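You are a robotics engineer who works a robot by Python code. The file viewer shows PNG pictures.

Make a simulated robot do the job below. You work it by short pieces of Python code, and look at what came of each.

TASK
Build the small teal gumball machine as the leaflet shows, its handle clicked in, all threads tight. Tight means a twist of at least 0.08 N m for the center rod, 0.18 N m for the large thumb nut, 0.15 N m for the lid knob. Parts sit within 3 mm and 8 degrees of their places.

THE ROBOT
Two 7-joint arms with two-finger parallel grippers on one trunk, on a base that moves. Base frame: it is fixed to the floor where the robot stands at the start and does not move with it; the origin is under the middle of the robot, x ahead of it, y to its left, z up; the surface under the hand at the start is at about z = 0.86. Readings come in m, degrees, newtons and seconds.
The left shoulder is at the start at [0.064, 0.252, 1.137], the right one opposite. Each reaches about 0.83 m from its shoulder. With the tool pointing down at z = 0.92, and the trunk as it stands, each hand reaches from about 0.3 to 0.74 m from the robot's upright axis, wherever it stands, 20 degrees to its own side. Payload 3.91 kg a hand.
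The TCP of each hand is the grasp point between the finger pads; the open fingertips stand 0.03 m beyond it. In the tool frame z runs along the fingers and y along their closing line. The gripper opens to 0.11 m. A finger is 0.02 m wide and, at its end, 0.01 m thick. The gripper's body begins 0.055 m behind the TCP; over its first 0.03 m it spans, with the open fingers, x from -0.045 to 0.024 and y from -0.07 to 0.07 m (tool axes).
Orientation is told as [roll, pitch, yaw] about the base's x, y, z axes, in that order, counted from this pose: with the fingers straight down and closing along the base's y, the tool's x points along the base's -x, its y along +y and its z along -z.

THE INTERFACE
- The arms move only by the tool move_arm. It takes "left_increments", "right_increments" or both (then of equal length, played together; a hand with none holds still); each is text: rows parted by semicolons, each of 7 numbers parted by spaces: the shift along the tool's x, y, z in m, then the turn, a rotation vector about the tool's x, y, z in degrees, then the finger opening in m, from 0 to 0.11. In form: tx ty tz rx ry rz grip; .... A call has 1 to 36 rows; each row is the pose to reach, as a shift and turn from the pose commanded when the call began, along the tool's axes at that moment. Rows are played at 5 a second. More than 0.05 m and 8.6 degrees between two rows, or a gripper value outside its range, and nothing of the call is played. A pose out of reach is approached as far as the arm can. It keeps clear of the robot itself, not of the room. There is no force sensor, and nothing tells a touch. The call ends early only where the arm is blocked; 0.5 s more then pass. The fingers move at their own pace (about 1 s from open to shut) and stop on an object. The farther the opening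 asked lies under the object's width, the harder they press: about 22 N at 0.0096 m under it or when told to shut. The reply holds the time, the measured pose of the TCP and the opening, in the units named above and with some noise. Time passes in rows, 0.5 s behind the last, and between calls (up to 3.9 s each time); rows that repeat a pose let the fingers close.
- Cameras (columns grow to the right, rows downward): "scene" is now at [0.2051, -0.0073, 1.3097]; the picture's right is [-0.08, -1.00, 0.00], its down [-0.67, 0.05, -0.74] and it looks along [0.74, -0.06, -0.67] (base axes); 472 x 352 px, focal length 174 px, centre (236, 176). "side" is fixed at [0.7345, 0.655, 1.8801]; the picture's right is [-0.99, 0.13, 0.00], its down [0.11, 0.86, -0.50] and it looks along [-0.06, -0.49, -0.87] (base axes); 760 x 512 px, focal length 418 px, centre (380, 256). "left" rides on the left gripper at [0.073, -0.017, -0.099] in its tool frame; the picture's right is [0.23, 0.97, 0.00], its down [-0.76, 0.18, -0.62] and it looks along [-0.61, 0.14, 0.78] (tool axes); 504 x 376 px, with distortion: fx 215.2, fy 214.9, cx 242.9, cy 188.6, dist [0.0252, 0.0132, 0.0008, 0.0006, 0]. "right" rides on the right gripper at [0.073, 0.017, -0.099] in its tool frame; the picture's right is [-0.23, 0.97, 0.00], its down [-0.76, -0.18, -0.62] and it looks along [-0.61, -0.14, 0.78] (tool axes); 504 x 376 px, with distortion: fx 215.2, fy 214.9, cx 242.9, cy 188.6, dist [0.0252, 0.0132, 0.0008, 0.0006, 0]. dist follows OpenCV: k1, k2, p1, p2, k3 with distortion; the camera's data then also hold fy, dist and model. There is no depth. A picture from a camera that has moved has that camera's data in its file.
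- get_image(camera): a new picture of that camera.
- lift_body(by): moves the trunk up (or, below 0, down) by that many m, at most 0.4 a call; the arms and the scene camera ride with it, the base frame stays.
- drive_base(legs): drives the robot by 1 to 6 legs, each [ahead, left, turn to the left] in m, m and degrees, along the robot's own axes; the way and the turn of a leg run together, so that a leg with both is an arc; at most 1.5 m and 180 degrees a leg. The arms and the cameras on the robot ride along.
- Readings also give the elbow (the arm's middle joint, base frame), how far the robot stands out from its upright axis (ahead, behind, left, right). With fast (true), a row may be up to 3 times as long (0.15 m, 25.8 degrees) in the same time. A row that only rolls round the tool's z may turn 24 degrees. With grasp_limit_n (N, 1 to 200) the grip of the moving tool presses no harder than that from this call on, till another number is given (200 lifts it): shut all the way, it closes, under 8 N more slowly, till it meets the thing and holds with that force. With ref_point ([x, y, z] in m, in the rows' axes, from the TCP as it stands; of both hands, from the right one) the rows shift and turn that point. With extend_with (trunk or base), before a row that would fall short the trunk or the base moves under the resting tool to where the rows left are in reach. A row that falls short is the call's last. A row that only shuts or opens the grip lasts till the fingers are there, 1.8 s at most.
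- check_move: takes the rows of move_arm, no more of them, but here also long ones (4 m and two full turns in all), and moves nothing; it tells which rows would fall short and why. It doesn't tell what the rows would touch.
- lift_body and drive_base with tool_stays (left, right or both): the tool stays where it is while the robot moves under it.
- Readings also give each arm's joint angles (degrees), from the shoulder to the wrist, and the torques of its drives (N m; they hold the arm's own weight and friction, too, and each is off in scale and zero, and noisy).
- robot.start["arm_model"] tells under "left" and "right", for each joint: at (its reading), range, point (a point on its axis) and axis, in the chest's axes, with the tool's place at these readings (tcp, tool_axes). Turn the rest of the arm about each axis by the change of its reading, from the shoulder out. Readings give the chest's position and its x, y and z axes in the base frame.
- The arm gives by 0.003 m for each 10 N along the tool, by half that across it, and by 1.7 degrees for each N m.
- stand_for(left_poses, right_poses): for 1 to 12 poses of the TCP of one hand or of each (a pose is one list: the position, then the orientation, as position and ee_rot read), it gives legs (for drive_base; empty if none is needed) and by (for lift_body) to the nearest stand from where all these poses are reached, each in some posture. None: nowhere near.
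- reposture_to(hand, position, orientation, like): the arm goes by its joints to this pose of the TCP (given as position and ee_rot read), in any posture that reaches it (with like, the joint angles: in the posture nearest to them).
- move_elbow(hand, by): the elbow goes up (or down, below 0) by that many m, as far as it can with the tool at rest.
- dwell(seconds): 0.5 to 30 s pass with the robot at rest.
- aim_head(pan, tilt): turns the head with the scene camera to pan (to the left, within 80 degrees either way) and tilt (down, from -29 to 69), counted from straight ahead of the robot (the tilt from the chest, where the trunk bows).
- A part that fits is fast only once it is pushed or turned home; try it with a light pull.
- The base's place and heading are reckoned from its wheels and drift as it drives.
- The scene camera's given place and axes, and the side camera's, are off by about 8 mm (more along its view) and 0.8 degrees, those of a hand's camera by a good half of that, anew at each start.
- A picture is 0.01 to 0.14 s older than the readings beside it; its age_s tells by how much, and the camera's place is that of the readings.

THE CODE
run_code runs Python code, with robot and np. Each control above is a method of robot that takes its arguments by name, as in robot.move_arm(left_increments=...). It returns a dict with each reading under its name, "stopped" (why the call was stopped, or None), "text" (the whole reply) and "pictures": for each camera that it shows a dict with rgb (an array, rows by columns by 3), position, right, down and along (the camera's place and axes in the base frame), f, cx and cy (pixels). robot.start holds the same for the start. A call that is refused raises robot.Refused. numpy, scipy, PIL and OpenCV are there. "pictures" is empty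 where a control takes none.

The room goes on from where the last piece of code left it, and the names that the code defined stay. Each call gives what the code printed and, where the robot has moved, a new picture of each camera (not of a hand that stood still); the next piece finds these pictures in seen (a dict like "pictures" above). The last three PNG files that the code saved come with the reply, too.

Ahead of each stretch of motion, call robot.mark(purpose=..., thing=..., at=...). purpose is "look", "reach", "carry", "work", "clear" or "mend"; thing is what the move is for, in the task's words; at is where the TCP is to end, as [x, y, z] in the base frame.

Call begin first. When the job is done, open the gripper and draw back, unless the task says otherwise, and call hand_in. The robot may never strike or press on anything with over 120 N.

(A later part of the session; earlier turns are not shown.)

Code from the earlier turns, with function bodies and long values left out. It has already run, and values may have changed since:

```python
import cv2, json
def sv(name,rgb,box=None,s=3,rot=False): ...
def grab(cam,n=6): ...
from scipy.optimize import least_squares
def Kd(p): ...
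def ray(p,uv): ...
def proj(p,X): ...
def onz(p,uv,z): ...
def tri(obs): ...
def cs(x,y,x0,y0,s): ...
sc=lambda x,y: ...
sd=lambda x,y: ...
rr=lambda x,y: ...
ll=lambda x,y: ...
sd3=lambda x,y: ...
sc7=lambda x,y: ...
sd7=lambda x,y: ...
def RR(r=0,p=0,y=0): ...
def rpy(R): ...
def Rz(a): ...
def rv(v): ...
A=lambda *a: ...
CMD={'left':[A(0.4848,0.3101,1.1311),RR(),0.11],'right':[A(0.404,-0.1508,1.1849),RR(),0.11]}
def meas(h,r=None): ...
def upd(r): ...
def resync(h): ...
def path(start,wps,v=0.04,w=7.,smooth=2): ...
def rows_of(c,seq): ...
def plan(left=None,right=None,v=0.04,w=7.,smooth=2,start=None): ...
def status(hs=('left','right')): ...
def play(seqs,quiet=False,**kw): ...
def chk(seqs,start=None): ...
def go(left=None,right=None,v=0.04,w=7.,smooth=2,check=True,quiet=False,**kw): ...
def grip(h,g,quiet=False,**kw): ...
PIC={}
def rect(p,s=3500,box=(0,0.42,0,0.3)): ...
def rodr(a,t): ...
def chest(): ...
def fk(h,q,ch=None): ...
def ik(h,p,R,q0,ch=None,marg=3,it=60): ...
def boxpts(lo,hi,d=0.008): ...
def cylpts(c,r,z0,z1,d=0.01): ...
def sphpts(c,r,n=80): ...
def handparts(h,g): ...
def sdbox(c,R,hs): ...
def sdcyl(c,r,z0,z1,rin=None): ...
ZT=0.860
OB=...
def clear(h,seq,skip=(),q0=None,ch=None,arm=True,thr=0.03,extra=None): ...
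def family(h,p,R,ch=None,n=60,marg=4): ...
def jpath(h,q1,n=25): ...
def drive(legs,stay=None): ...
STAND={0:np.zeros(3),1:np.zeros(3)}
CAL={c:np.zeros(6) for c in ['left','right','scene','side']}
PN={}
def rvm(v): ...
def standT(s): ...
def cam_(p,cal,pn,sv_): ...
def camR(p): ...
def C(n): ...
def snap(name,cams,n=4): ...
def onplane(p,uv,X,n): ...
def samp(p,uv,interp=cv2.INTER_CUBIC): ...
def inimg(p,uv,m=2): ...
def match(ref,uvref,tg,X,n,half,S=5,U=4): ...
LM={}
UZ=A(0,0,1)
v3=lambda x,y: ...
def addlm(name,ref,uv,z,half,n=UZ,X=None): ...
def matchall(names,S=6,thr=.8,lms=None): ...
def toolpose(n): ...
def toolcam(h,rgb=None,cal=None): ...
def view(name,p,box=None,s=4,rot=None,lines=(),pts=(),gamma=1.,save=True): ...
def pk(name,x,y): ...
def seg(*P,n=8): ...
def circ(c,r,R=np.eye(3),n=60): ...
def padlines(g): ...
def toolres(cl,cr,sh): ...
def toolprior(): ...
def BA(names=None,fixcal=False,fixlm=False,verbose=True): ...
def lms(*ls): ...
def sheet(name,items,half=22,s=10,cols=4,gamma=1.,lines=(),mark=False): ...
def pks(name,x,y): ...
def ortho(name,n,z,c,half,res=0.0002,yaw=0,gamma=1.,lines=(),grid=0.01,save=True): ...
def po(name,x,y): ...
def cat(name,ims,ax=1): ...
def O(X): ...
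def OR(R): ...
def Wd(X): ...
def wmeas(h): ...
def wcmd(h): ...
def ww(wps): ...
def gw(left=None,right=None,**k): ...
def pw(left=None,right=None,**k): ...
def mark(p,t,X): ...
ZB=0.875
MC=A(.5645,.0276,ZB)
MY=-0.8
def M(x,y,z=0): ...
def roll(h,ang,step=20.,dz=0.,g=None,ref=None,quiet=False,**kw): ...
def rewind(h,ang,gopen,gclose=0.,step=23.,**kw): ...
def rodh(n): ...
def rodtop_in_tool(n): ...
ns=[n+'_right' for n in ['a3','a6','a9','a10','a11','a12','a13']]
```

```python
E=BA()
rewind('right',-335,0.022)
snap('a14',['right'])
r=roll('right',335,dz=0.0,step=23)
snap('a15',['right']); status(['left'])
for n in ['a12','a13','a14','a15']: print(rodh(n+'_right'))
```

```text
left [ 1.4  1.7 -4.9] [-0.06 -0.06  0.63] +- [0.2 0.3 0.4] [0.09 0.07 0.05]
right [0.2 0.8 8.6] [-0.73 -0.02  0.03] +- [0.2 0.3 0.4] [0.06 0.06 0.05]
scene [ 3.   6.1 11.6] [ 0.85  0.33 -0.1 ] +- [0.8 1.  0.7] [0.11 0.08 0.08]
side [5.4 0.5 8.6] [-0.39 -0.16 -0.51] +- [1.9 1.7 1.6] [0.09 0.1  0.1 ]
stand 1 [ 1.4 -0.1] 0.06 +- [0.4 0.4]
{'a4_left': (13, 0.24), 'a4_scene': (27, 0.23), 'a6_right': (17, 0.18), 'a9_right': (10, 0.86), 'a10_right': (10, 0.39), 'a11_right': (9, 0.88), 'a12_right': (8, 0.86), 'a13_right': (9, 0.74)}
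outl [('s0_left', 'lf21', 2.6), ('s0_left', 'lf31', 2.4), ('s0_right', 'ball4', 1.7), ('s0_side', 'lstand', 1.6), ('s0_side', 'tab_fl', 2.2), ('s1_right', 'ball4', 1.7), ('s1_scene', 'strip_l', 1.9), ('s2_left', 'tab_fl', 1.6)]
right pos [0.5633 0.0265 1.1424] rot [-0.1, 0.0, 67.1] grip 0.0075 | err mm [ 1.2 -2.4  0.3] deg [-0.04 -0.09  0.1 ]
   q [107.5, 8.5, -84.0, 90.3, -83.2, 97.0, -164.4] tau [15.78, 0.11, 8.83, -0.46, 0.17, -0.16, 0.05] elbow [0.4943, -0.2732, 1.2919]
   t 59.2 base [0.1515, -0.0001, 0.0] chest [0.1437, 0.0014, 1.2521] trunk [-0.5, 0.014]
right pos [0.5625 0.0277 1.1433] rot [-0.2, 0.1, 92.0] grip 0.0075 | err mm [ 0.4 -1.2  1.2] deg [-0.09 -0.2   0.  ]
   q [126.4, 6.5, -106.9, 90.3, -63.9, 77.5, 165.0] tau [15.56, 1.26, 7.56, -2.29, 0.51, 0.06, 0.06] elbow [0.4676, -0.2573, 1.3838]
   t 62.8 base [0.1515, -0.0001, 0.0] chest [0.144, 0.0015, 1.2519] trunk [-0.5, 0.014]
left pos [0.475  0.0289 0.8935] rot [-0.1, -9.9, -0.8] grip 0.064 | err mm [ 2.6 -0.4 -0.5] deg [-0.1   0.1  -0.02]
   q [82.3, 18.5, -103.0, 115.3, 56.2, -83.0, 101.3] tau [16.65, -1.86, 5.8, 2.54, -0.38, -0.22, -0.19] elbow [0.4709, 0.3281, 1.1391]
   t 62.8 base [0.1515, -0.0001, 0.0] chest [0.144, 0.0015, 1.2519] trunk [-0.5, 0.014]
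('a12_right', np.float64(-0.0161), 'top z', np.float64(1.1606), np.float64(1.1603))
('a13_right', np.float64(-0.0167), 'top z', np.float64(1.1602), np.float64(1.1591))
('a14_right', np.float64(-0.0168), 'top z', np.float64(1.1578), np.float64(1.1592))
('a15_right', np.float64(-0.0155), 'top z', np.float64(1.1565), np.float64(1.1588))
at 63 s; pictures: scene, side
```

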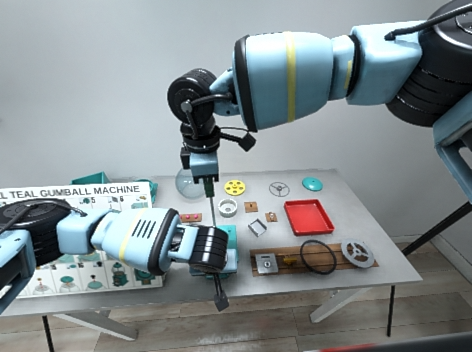

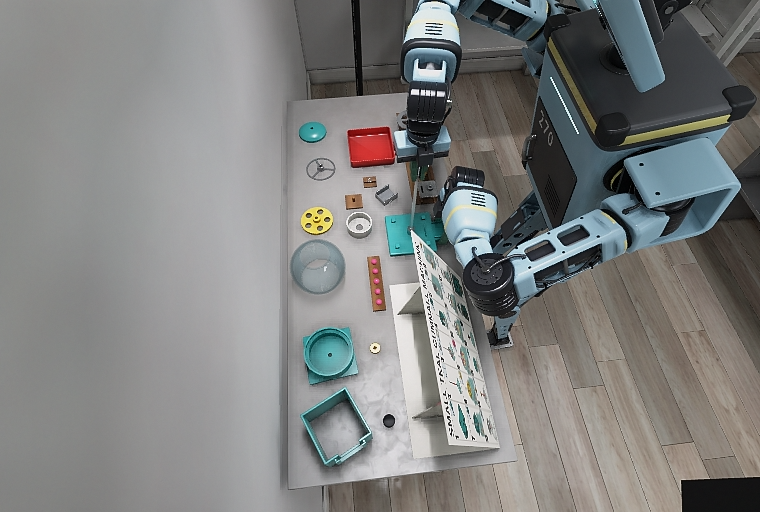

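```python
def relpose(nref,n,z=0.868,step=12,half=.02,mask=None):
    ref=C(nref); tg=C(n); Xs=[];U=[];Wt=[]
    h,w=ref['rgb'].shape[:2]; g=cv2.cvtColor(ref['rgb'],cv2.COLOR_RGB2GRAY)
    for uv in cv2.goodFeaturesToTrack(g,150,.01,step,mask=mask).reshape(-1,2).astype(float):
        X=onz(ref,uv,z)
        if not(.43<X[0]<.9) : continue
        m=match(ref,uv,tg,X,UZ,half,3)
        if m is not None and m[1]>.93: Xs.append(X);U.append(m[0])
    Xs=np.array(Xs);U=np.array(U); p=PIC[n]
    f=lambda x:np.r_[((proj(cam_(p,CAL[p['cam']],x,STAND[p['stand']]),Xs)-U)/.12).ravel(),x/np.r_[[.001]*3,[.002]*3]]
    s=least_squares(f,np.zeros(6),loss='soft_l1',x_scale=1e-3); PN[n]=s.x; print(n,len(U),np.median(np.abs(s.fun[:-6]))*.12,toolpose(n)[0])
mk=np.zeros((376,504),np.uint8); mk[8:125,8:228]=255; mk[8:115,258:285]=255
print(toolpose('a13_right')[0])
for n in ['a11','a12','a14','a15']: relpose('a13_right',n+'_right',mask=mk,step=7)
def edges(n):
    p=toolcam('right',PIC[n]['rgb']); out=[]
    for x,z0,z1 in [(-.004,-.027,-.004),(.004,.012,.034)]:
        zs=np.arange(z0,z1,.00005); uv=proj(p,np.c_[zs*0+x,zs*0,zs]); v=samp(p,uv[None])[0].mean(1); g=np.abs(np.gradient(cv2.GaussianBlur(v[None].astype(np.float32),(0,0),14)[0])); out.append(round(zs[g.argmax()]*1e3,2))
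    return out
for n in ['a3','a11','a12','a13','a14','a15']: print(n,edges(n+'_right'),round(toolpose(n+'_right')[0][2]*1e3,1))
cat('a',[view('a%d'%i,toolcam('right',PIC[n+'_right']['rgb']),(222,55,265,215),6,True,save=False,gamma=.6) for i,n in enumerate(['a12','a13','a14','a15'])])
```

```text
[0.5637 0.0263 1.1435]
a11_right 29 0.11648492478907713 [0.564  0.0255 1.1468]
a12_right 52 0.05153783940490797 [0.5633 0.0264 1.1449]
a14_right 43 0.09604472313046841 [0.5632 0.0264 1.1443]
a15_right 52 0.05764936013859767 [0.5638 0.0274 1.143 ]
a3 [np.float64(-13.65), np.float64(19.4)] 1136.1
a11 [np.float64(-16.0), np.float64(17.15)] 1146.8
a12 [np.float64(-16.1), np.float64(17.5)] 1144.9
a13 [np.float64(-16.7), np.float64(16.6)] 1143.5
a14 [np.float64(-16.75), np.float64(16.45)] 1144.3
a15 [np.float64(-15.5), np.float64(18.4)] 1143.0
at 63 s; pictures: a.png
```

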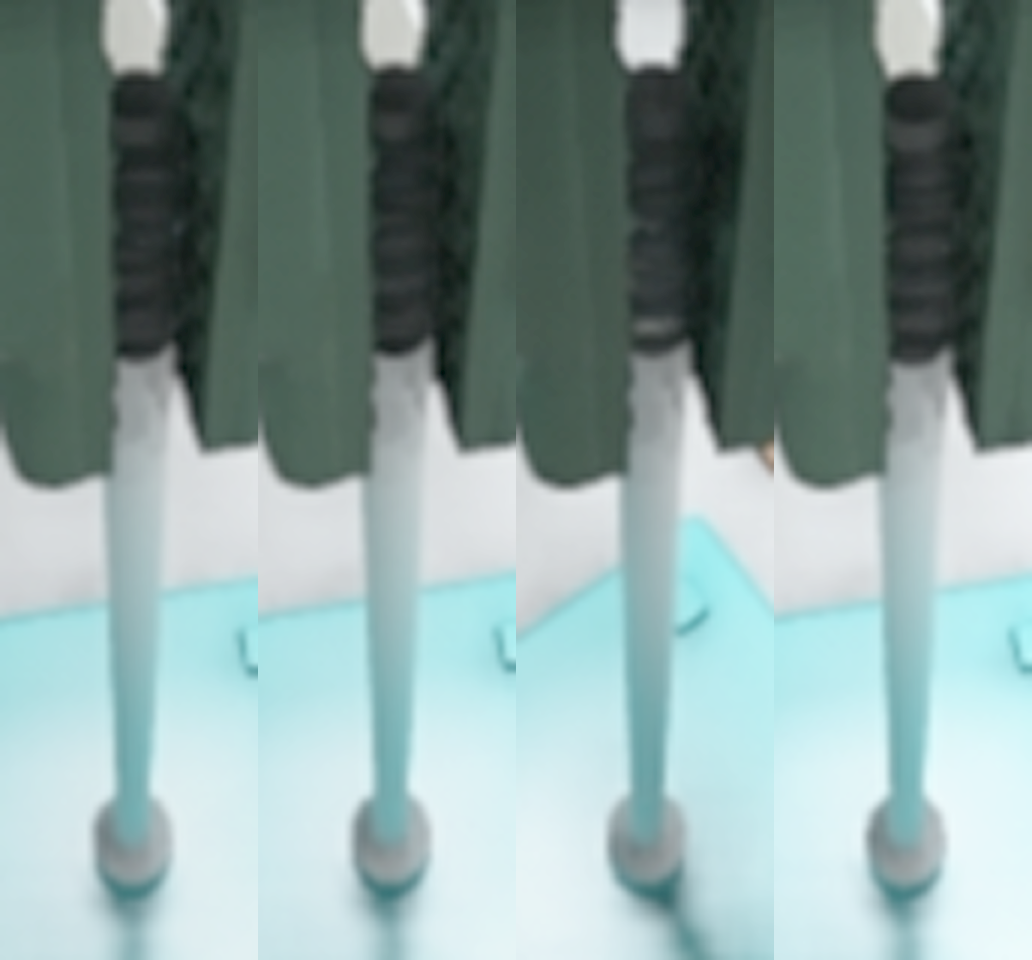

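```python
ch=A(.613,-.1176,.868)
sheet('a',[(n,ch) for n in ['a0_left','s2_left','a4_right','a6_right','a0_right','s0_right','a0_scene','s0_side']],25,8,gamma=1.5)
cu=A(.705,-.0154,.875)
sheet('b',[(n,cu) for n in ['a0_left','s2_left','a4_right','a15_right','a0_right','a1_right','a0_scene','s0_side']],33,6,gamma=2)
```

```text
at 63 s; pictures: a.png, b.png
```

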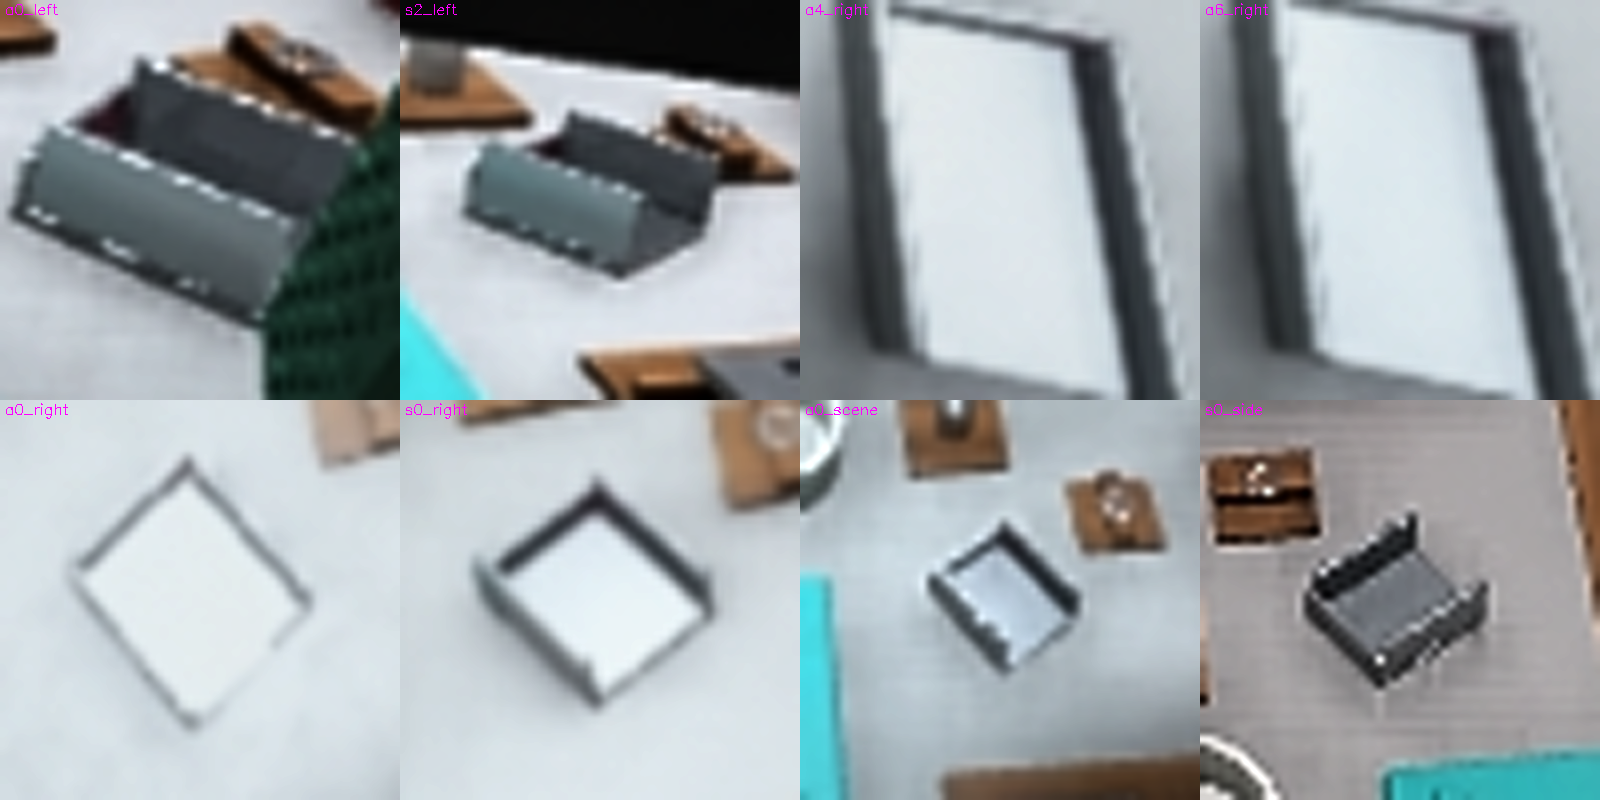

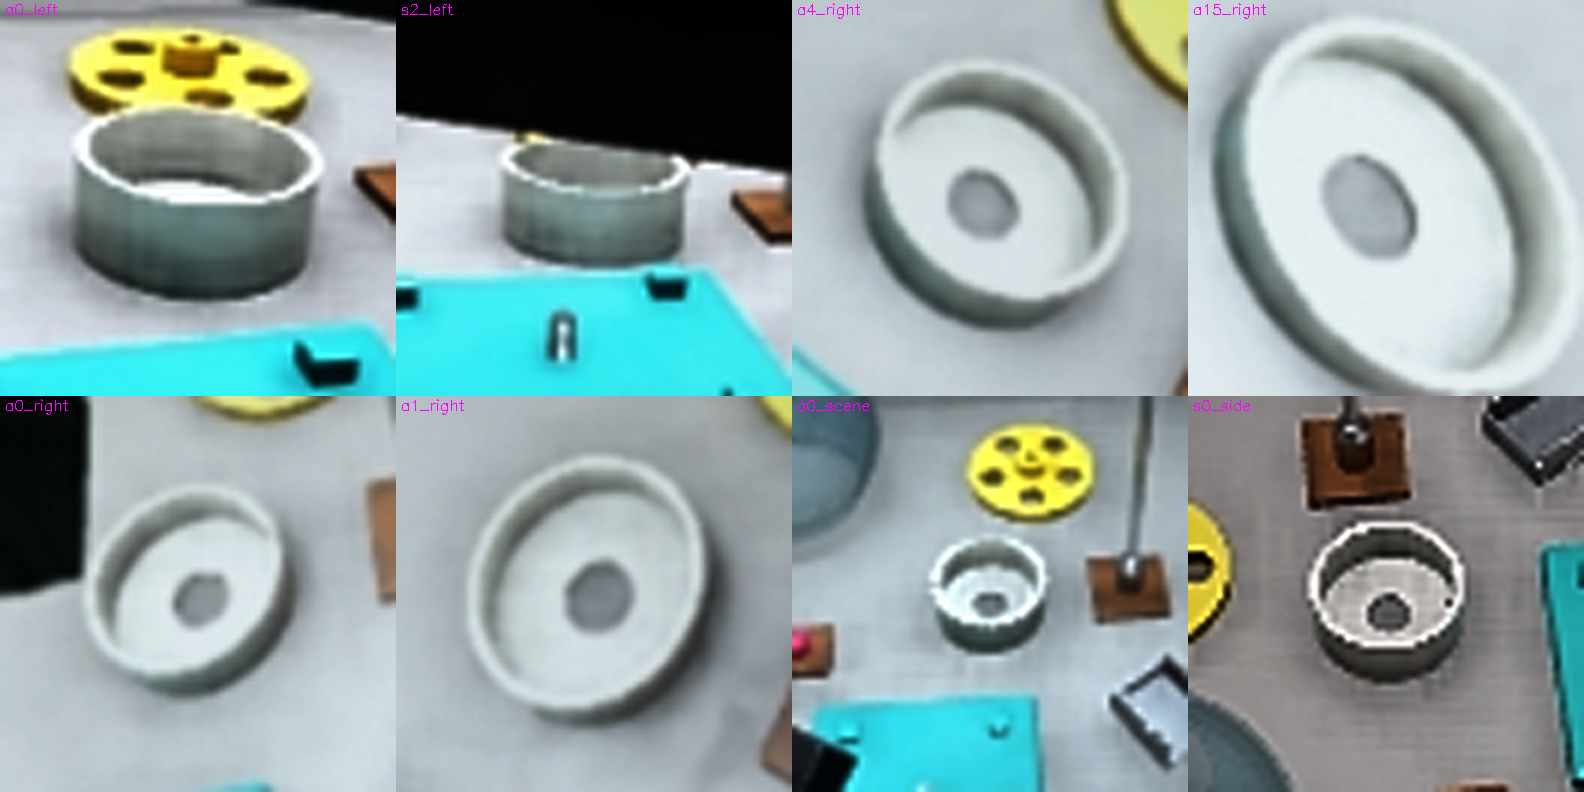

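```python
def fitm(model,x0,obs,verbose=True):
    f=lambda x:np.concatenate([proj(p,model(x,k))-uv for k,(p,uv) in obs])
    s=least_squares(f,np.array(x0,float),loss='soft_l1',f_scale=.5,x_scale='jac')
    if verbose: print(s.x,'res',np.round(np.linalg.norm(s.fun.reshape(-1,2),axis=1),1))
    return s.x
def boxm(x,k): return A(x[0],x[1],ZT)+Rz(x[2])@A(k[0]*x[3]/2,k[1]*x[4]/2,k[2]*x[5])
ob=[((-1,1,0),pks('a',*u)) for u in[(622,277),(194,728),(598,710),(1006,673)]]+[((1,1,0),pks('a',*u)) for u in[(12,215),(463,212),(1381,688)]]+\
[((1,-1,1),pks('a',*u)) for u in[(140,60),(573,113),(188,457),(598,480),(1004,522),(1316,570)]]+[((-1,-1,1),pks('a',*u)) for u in[(718,158),(312,600),(712,580),(1414,513)]]+\
[((-1,1,1),pks('a',*u)) for u in[(637,197),(590,660),(1486,582)]]+[((1,1,1),pks('a',*u)) for u in[(48,132),(485,142),(473,560),(66,565),(1380,660)]]
xc=fitm(boxm,[.613,-.117,40,.052,.045,.02],ob)
def edgefit(curves,x0,cams,S=2.,iters=4,verbose=True,fix=(),minG=4.,prior=None):
    # curves(x,cam)-> list of (pts Nx3 ordered, sign) ; sign: 0 any edge
    x=np.array(x0,float); fr=[i for i in range(len(x)) if i not in fix]
    for it in range(iters):
        data=[]
        for ci,p in enumerate(cams):
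            for k,L in enumerate(curves(x,p)):
                if L is None or len(L)<3: continue
                uv=proj(p,L); t=np.gradient(uv,axis=0); t/=np.linalg.norm(t,axis=1,keepdims=True)+1e-9; nn=np.c_[-t[:,1],t[:,0]]
                s_=S if it<iters-1 else min(S,1.3); d=np.arange(-s_-.5,s_+.51,.125)
                pr_=sum(samp(p,uv[:,None]+nn[:,None]*d[None,:,None]+t[:,None]*a) for a in(-.7,0,.7))/3
                g=np.linalg.norm(pr_[:,8:]-pr_[:,:-8],axis=2); j=g.argmax(1); h,w=p['rgb'].shape[:2]
                ok=(j>0)&(j<g.shape[1]-1)&(g.max(1)>minG)&(uv>2).all(1)&(uv[:,0]<w-3)&(uv[:,1]<h-3)
                data.append((ci,k,np.where(ok)[0],(uv+nn*d[4:-4][j][:,None])[ok],nn[ok]))
        def f(y):
            z=x.copy(); z[fr]=y; cv_=[curves(z,p) for p in cams]
            r_=[((proj(cams[ci],cv_[ci][k][i])-e)*nn).sum(1) for ci,k,i,e,nn in data if len(i)]
            return np.concatenate(r_)
        s=least_squares(f,x[fr],loss='cauchy',f_scale=.3,x_scale='jac'); x[fr]=s.x
    if verbose: print(x,'n',len(s.fun),'med',round(float(np.median(np.abs(s.fun))),2))
    return x
def arc(c,r,p,a0,a1,n=30,c0=None):
    c=np.array(c); v=p['position']-(c if c0 is None else c0); az=np.arctan2(v[1],v[0]); a=az+np.radians(np.linspace(a0,a1,n))
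    return c+r*np.c_[np.cos(a),np.sin(a),0*a]
def cupc(x,p): return [arc((x[0],x[1],x[2]),x[3],p,-180,180,50),arc((x[0],x[1],x[2]),x[4],p,100,260),arc((x[0],x[1],x[5]),x[3],p,-60,60,20)]+([circ((x[0],x[1],x[5]+.002),x[6],n=20)] if p['cam']!='left' else [])
cams=[C(n) for n in ['a0_left','s2_left','a4_right','a15_right','a0_right','a1_right','a0_scene','s0_side']]
xu=edgefit(cupc,[.705,-.0154,.893,.037,.033,.86,.011],cams)
sheet('b',[(n,cu) for n in ['a0_left','s2_left','a4_right','a15_right','a0_right','a1_right','a0_scene','s0_side']],33,6,gamma=2,lines=[circ((xu[0],xu[1],xu[2]),xu[3]),circ((xu[0],xu[1],xu[5]),xu[3]),circ((xu[0],xu[1],xu[5]+.002),xu[6])])
ortho('a','a8_left',ZB,M(-.07,0),(.05,.05),.0001,MY,gamma=.7);
```

```text
[ 0.6138 -0.1173 30.62    0.0493  0.0418  0.0207] res [0.6 0.7 0.3 0.4 1.6 1.  0.8 0.5 0.8 0.7 0.7 0.4 0.9 0.5 1.  0.6 0.4 0.2 1.5 0.2 0.6 0.5 0.4 0.5 1.5]
[ 0.7065 -0.0154  0.8884  0.0361  0.0322  0.8593  0.0106] n 796 med 0.22
at 63 s; pictures: b.png, a.png
```

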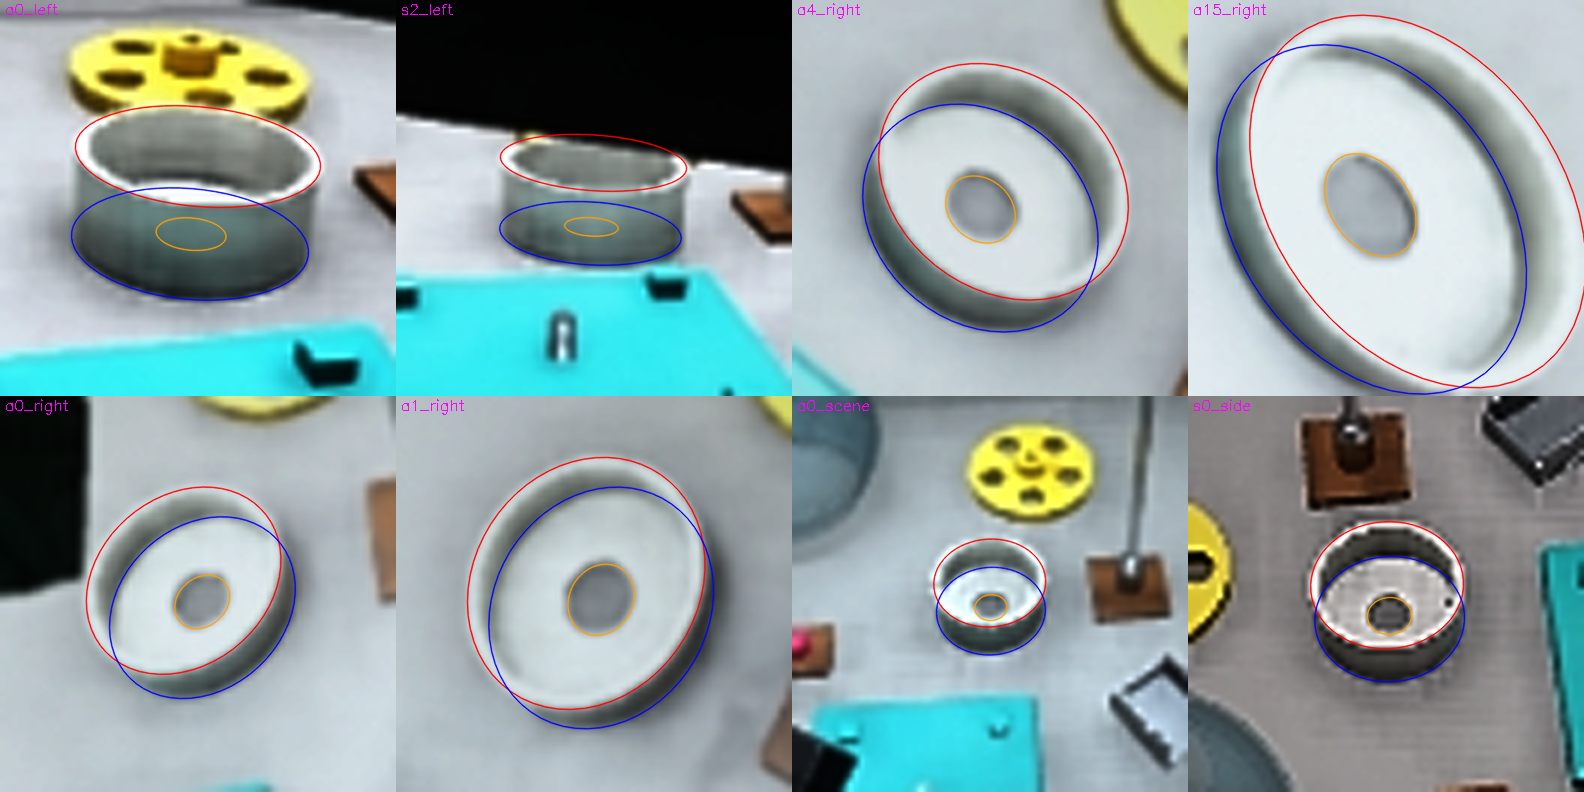

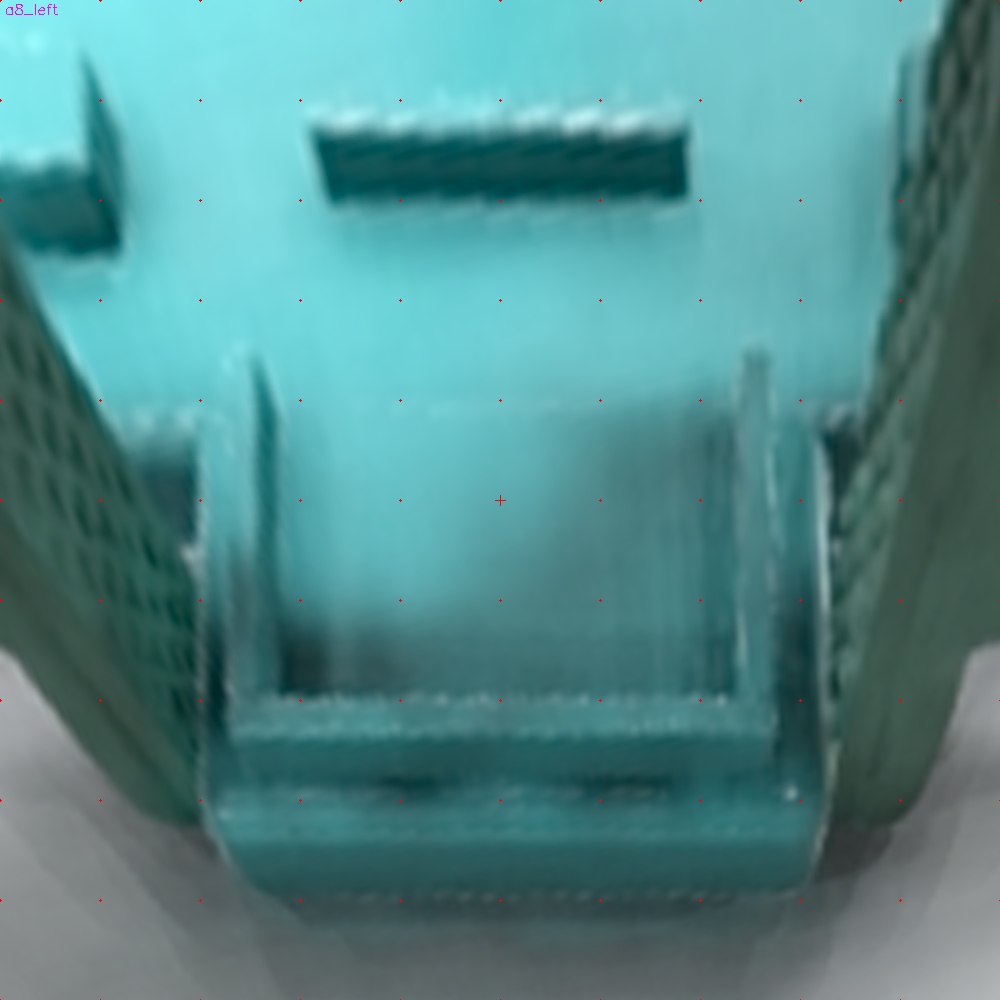

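```python
ZT=0.8595
OB['rod']=sdcyl(MC,.004,ZB,1.159); OB['cup']=sdcyl((.7065,-.0154),.036,ZT,.8885); OB['base']=sdbox(MC-A(0,0,.0075),Rz(MY),A(.065,.065,.0075)); OB['table']=sdbox(A(.665,.015,ZT-.02),np.eye(3),A(.255,.61,.02))
CH=A(xc[0],xc[1],ZT); CHY=xc[2]
Rg=RR(0,-15,CHY-180); gp=CH+A(0,0,.0135)-Rg[:,2]*.021
pr,Rr=wcmd('right'); pl,Rl=wcmd('left')
wr=[(pr,Rr,.04),(pr+A(0,-.05,.004),Rz(10)@Rr,.06),(A(.615,-.125,1.10),RR(0,-5,140),.07),(gp-Rg[:,2]*.06,Rg,.07)]
wl=[(pl,Rl,.085),(pl+A(-.005,0,.05),Rl,.085),(A(.47,.12,1.08),RR(0,-15,-30),.085),(A(.52,.22,1.20),RR(0,-28,-65),.06)]
s=pw(wl,wr,w=8); clear('left',s['left']); clear('right',s['right']); print(chk(s))
```

```text
left 19 rows; near: {'finger-table': (3, 0), 'finger-base': (11, 0)} q [108.  67. -74. 126. 107. -78.  -3.]
right 19 rows; near: {'finger-rod': (-1, 0)} q [ 100.   16. -109.   74.  -79.   84.   26.]
every row is in reach
at 63 s; pictures: scene, side
```

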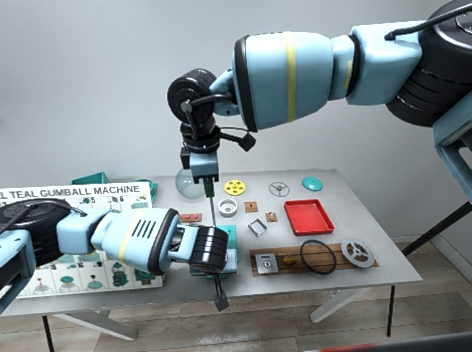

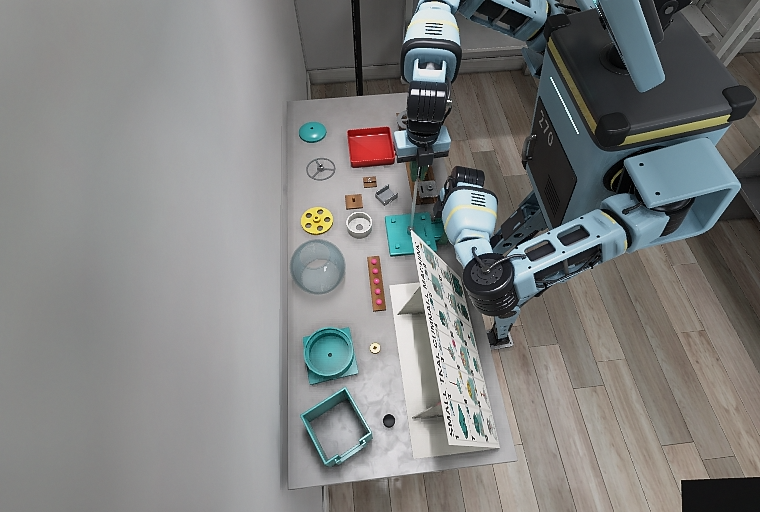

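```python
def grip2(gl,gr,**kw): return play({'left':[(CMD['left'][0],CMD['left'][1],gl)],'right':[(CMD['right'][0],CMD['right'][1],gr)]},True,**kw)
mark('clear','center rod',pr+A(0,-.05,0))
grip2(.085,.035)
mark('reach','chute',gp)
r=gw(wl[1:],wr[1:],w=8)
snap('b0',['left','right','scene'])
def boxlines(c,yaw,L,W,H):
    f=lambda a,b,z:np.array(c)+Rz(yaw)@A(a*L/2,b*W/2,z)
    return [seg(f(1,1,z),f(1,-1,z),f(-1,-1,z),f(-1,1,z),f(1,1,z)) for z in(0,H)]
view('a','b0_right',(170,30,330,190),6,True,lines=boxlines(CH,CHY,.0493,.0418,.0207));
```

```text
left pos [0.5196 0.2187 1.1995] rot [0.0, -28.0, -65.1] grip 0.0603 | err mm [ 0.8 -1.5 -0.5] deg [ 0.    0.   -0.04]
   q [107.6, 66.3, -73.9, 126.2, 107.2, -78.2, -2.7] tau [13.15, -1.87, 6.13, -2.18, -0.05, 0.34, -0.14] elbow [0.3214, 0.5441, 1.2776]
right pos [ 0.6302 -0.1072  0.9508] rot [0.3, -15.1, -149.3] grip 0.0704 | err mm [-0.1 -0.7 -0.4] deg [-0.3  -0.06  0.22]
   q [99.4, 15.6, -108.6, 73.8, -79.1, 85.1, 25.9] tau [18.78, -0.23, 7.61, -0.46, 0.09, 0.12, 0.07] elbow [0.4886, -0.3118, 1.2278]
   t 67.4 base [0.1514, -0.0001, 0.0] chest [0.1445, 0.0008, 1.2525] trunk [-0.5, 0.014]
at 67 s; pictures: scene, right, left, side, a.png
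```

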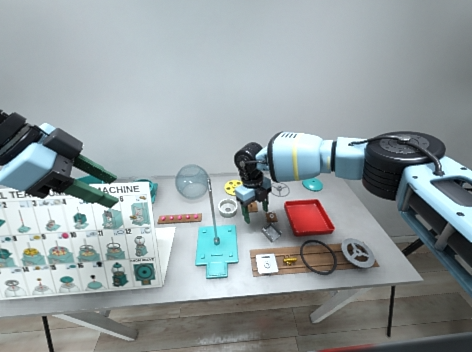

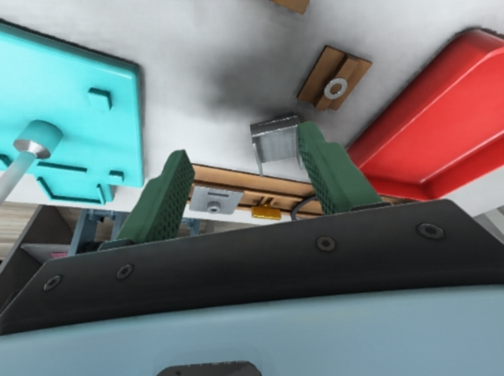

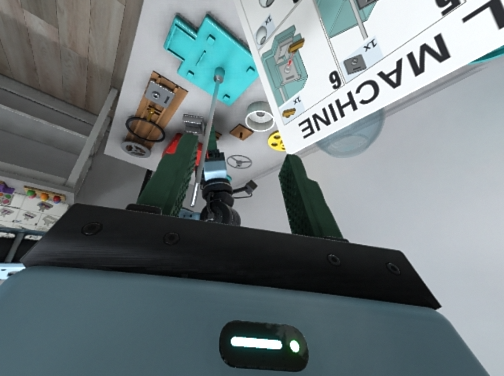

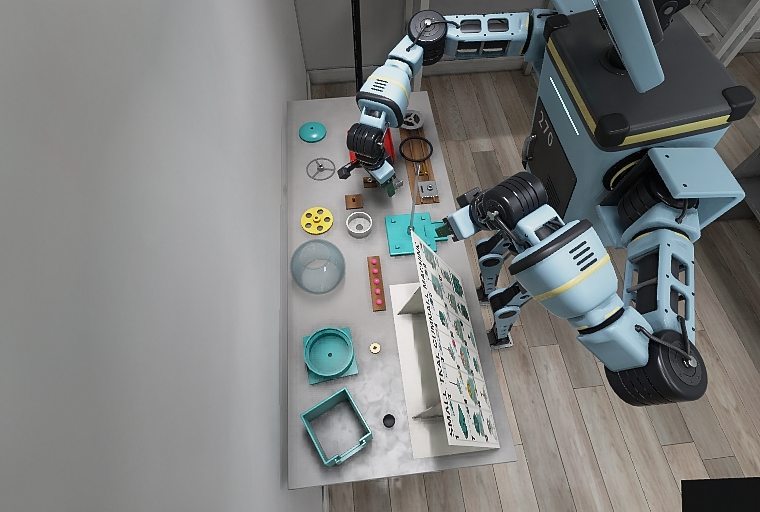

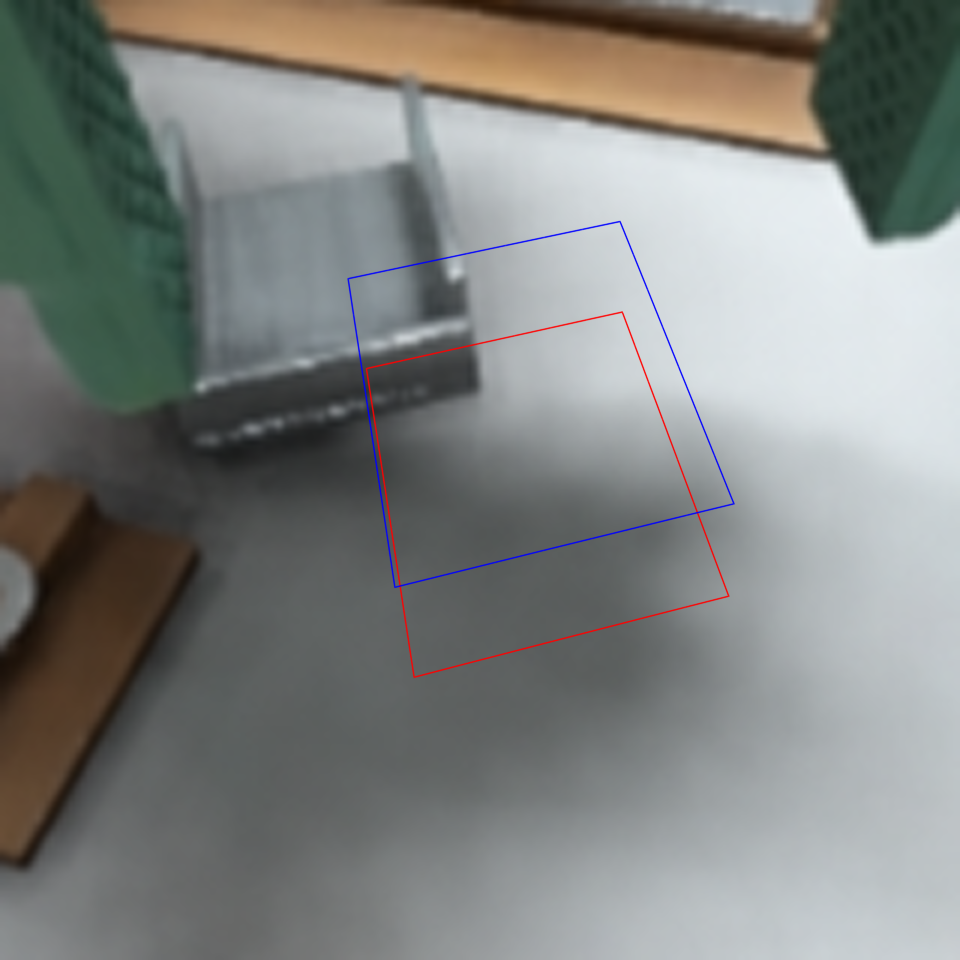

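```python
snap('b0',['side'])
LM['chute']['off']=True
ob=[((1,1,0),pk('a',481,392)),((1,-1,0),pk('a',195,450)),((-1,1,1),pk('a',410,75)),((-1,-1,1),pk('a',171,120))]
x2=fitm(lambda x,k:boxm(np.r_[x[:5],.0207],k),[.6,-.15,30,.05,.043],ob)
d=np.abs(PIC['b0_side']['rgb'].astype(int)-PIC['s0_side']['rgb']).max(2).clip(0,255).astype(np.uint8)
cat('b',[cv2.resize(np.ascontiguousarray(im[90:480,280:470]),None,fx=2.6,fy=2.6,interpolation=cv2.INTER_CUBIC) for im in [PIC['s0_side']['rgb'],PIC['b0_side']['rgb'],np.repeat(d[...,None],3,2)]])
sheet('c',[(n,A(x2[0],x2[1],.87)) for n in ['b0_right','b0_left','b0_scene']],36,7,cols=3,lines=boxlines((x2[0],x2[1],ZT),*x2[2:5],.0207))
```

```text
[ 0.5902 -0.1611 29.9649  0.0533  0.0426] res [0.6 0.4 0.6 0.3]
at 67 s; pictures: b.png, c.png
```

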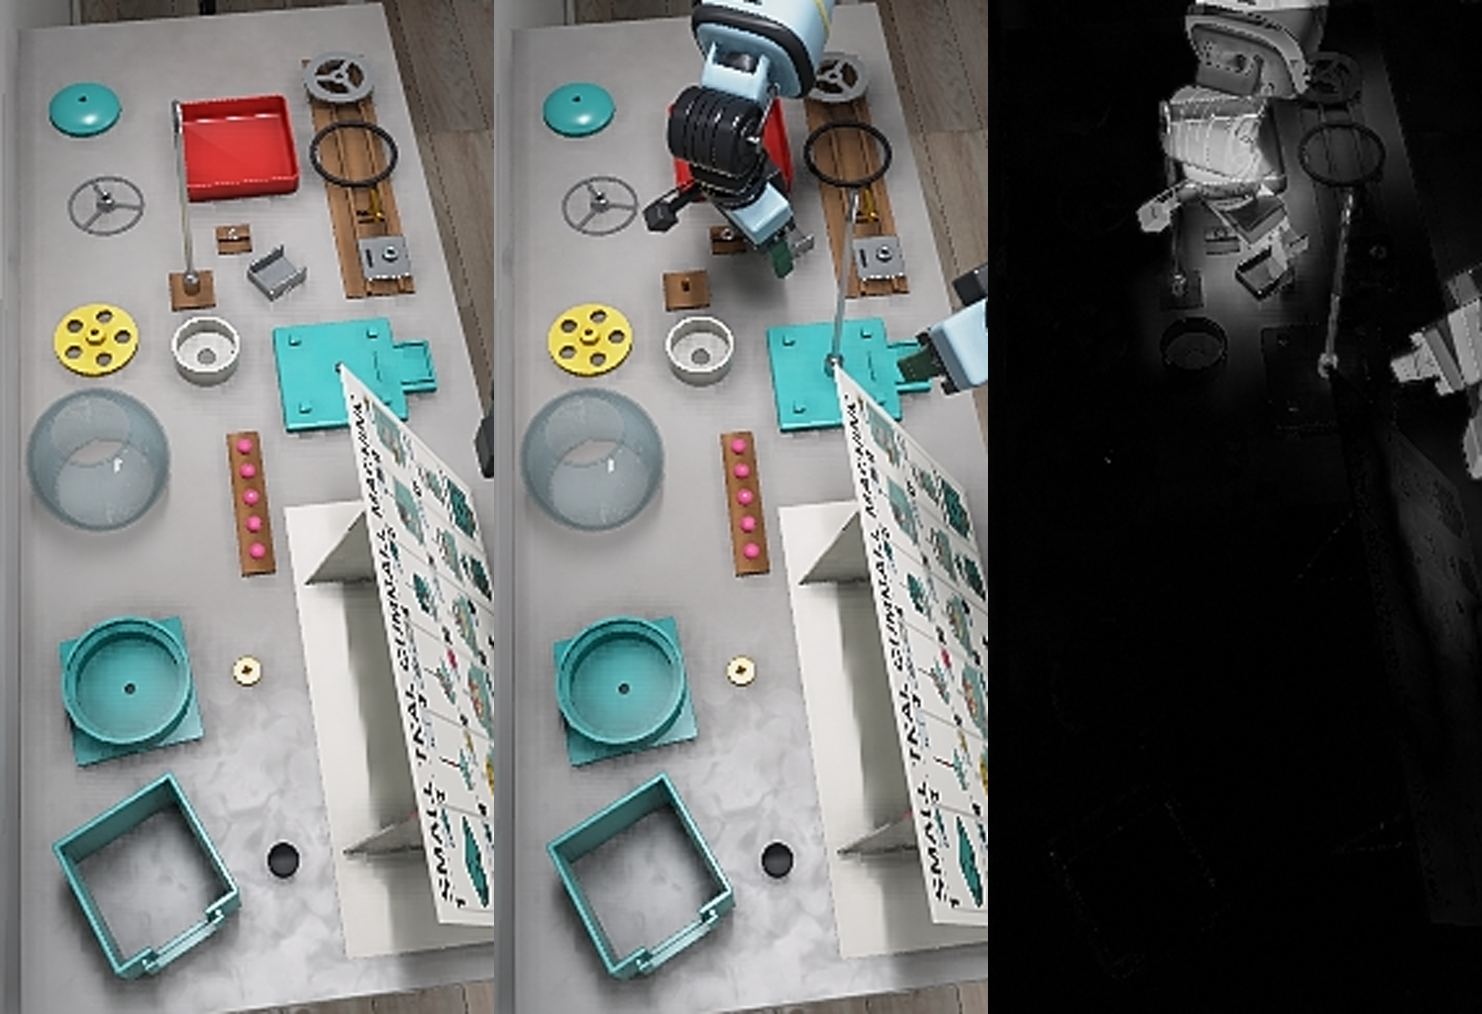

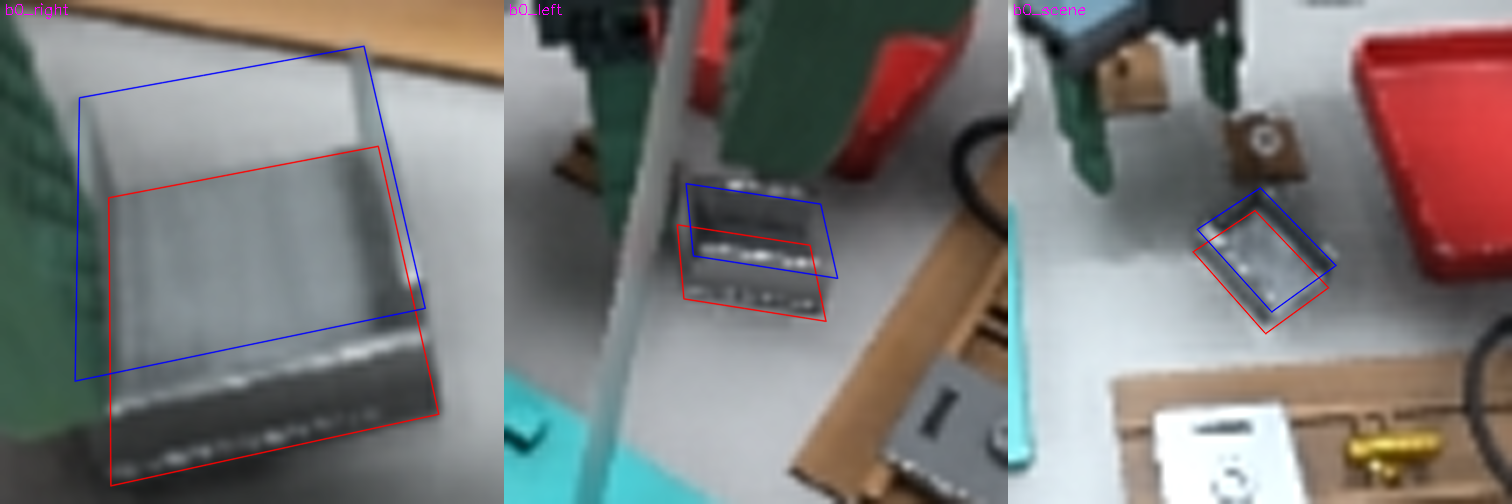

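```python
CH=A(x2[0],x2[1],ZT); CHY=30.2
Rg=RR(0,-15,CHY-180); gp=CH+A(0,0,.0135)-Rg[:,2]*.021
wr=[(gp-Rg[:,2]*.035,Rg,.068,.03),(gp,Rg,.066,.02)]
s=pw(None,wr); clear('right',s['right'])
mark('reach','chute',gp)
gw(None,wr)
snap('b1',['right'])
view('a','b1_right',(160,90,330,230),6,True,lines=boxlines(CH,CHY,.053,.044,.0207));
```

```text
right 6 rows; near: {'finger-table': (2, 5), 'finger-board': (23, 5)} q [  95.   24. -113.   84.  -85.   78.   29.]
right pos [ 0.5933 -0.1599  0.894 ] rot [0.3, -14.9, -150.0] grip 0.0672 | err mm [ 0.1 -1.6  0.7] deg [-0.2  -0.23 -0.06]
   q [95.9, 24.4, -113.3, 84.4, -84.3, 77.6, 28.8] tau [17.31, -0.88, 7.72, 0.11, 0.03, 0.04, 0.03] elbow [0.4744, -0.3624, 1.2104]
   t 68.8 base [0.1514, -0.0001, 0.0] chest [0.1441, 0.0001, 1.2506] trunk [-0.5, 0.014]
at 69 s; pictures: scene, right, side, a.png
```

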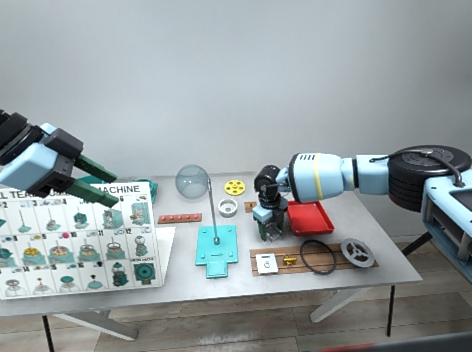

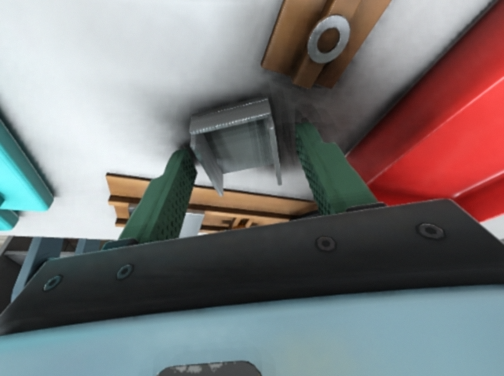

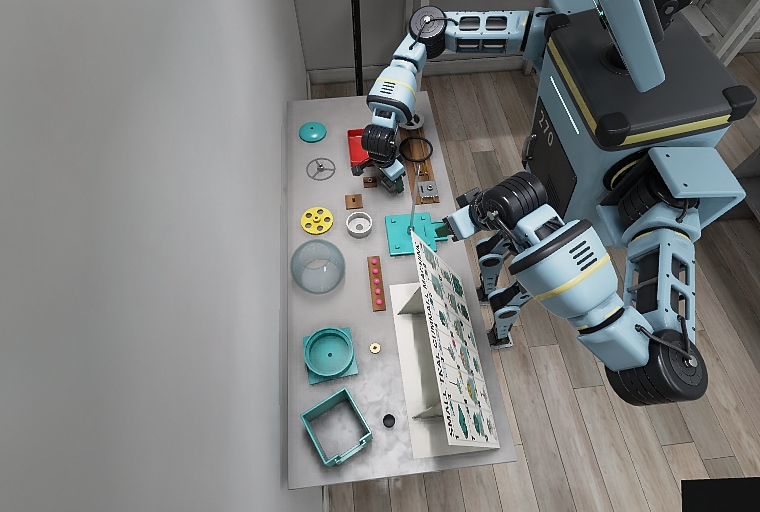

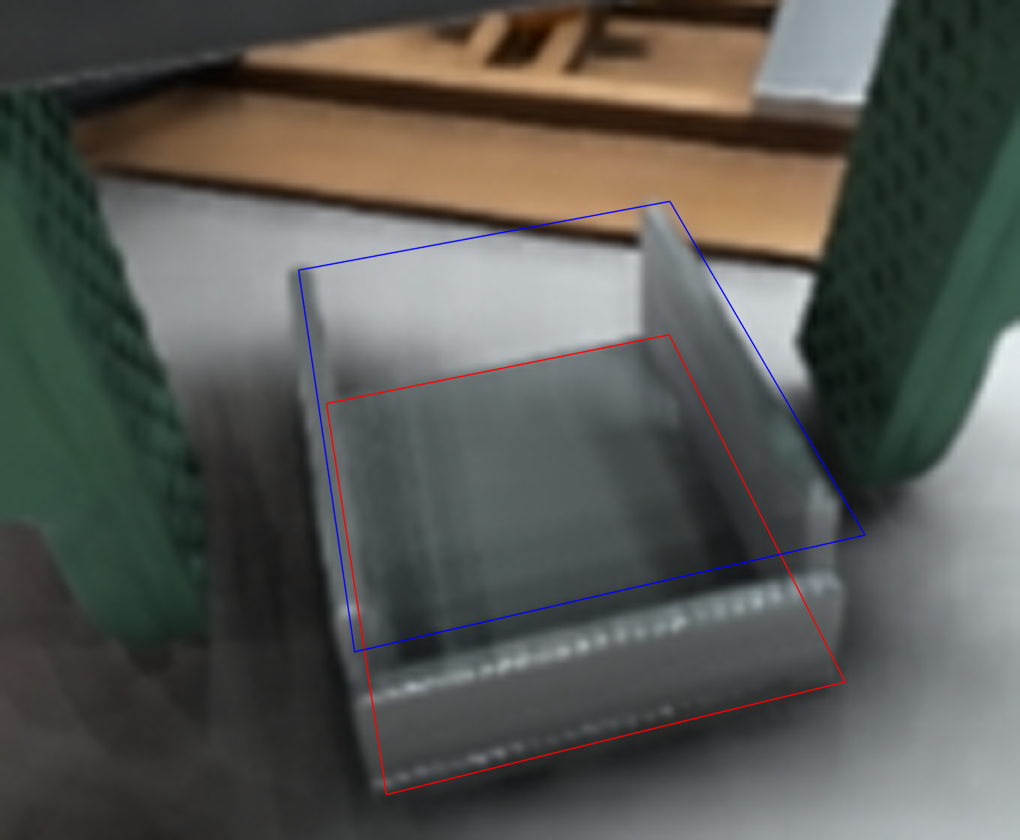

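```python
grip('right',0.03)
HOLD={}
def hold(h,X,R=np.eye(3)):
    p,Rt=wcmd(h); HOLD[h]=(Rt.T@(np.array(X)-p),Rt.T@R)
def tool_for(h,X,R):
    t,Q=HOLD[h]; Rt=R@Q.T; return np.array(X)-Rt@t,Rt
def held(h,pose=None):
    p,Rt=pose or wmeas(h); t,Q=HOLD[h]; return p+Rt@t,Rt@Q
hold('right',CH,Rz(CHY))
pk_=M(-.0675,-.0005,0)
def T(h,X,yaw,v=None,g=None):
    p,R=tool_for(h,X,Rz(yaw)); return (p,R,g) if v is None else (p,R,g,v)
wr=[T('right',CH+A(0,0,.04),CHY,.025),T('right',A(.52,-.15,.925),105),T('right',A(.485,-.05,.92),170),T('right',pk_+A(0,0,.03),180+MY),T('right',pk_+A(0,0,.014),180+MY,.015)]
s=pw(None,wr,w=8); clear('right',s['right'],thr=.04); print(chk(s))
mark('carry','chute',T('right',pk_,180+MY)[0])
gw(None,wr,w=8)
snap('b2',['right','scene','left'])
ortho('a','b2_right',ZB,M(-.06,0),(.07,.07),.00014,MY,gamma=.7)
view('b',toolcam('right',PIC['b2_right']['rgb']),(150,60,340,230),6,True,gamma=.7);
```

```text
right pos [ 0.5933 -0.1599  0.8941] rot [0.3, -14.8, -150.0] grip 0.0432 | err mm [ 0.1 -1.6  0.8] deg [-0.15 -0.32 -0.06]
   q [95.9, 24.4, -113.3, 84.4, -84.3, 77.6, 28.8] tau [17.35, 0.0, 7.53, 0.17, 0.06, 0.06, 0.06] elbow [0.4744, -0.3624, 1.2104]
   t 69.6 base [0.1514, -0.0001, 0.0] chest [0.1441, 0.0002, 1.2506] trunk [-0.5, 0.014]
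right 25 rows; near: {'finger-table': (9, 0), 'finger-base': (18, 24), 'finger-board': (25, 6), 'body-rod': (40, 23)} q [ 104.    2. -118.  110. -112.   68.  -64.]
every row is in reach
right pos [0.4906 0.0268 0.9216] rot [-0.3, -14.8, -0.9] grip 0.0432 | err mm [ 0.4 -1.5 -1.2] deg [-0.29  0.2  -0.12]
   q [103.7, 2.3, -118.4, 109.4, -111.8, 68.2, -64.7] tau [14.05, 0.15, 7.63, 0.73, -0.36, -0.14, 0.1] elbow [0.4981, -0.2391, 1.2505]
   t 75.1 base [0.1514, -0.0001, 0.0] chest [0.1442, 0.0001, 1.2506] trunk [-0.5, 0.014]
at 75 s; pictures: scene, right, side, a.png, b.png
```

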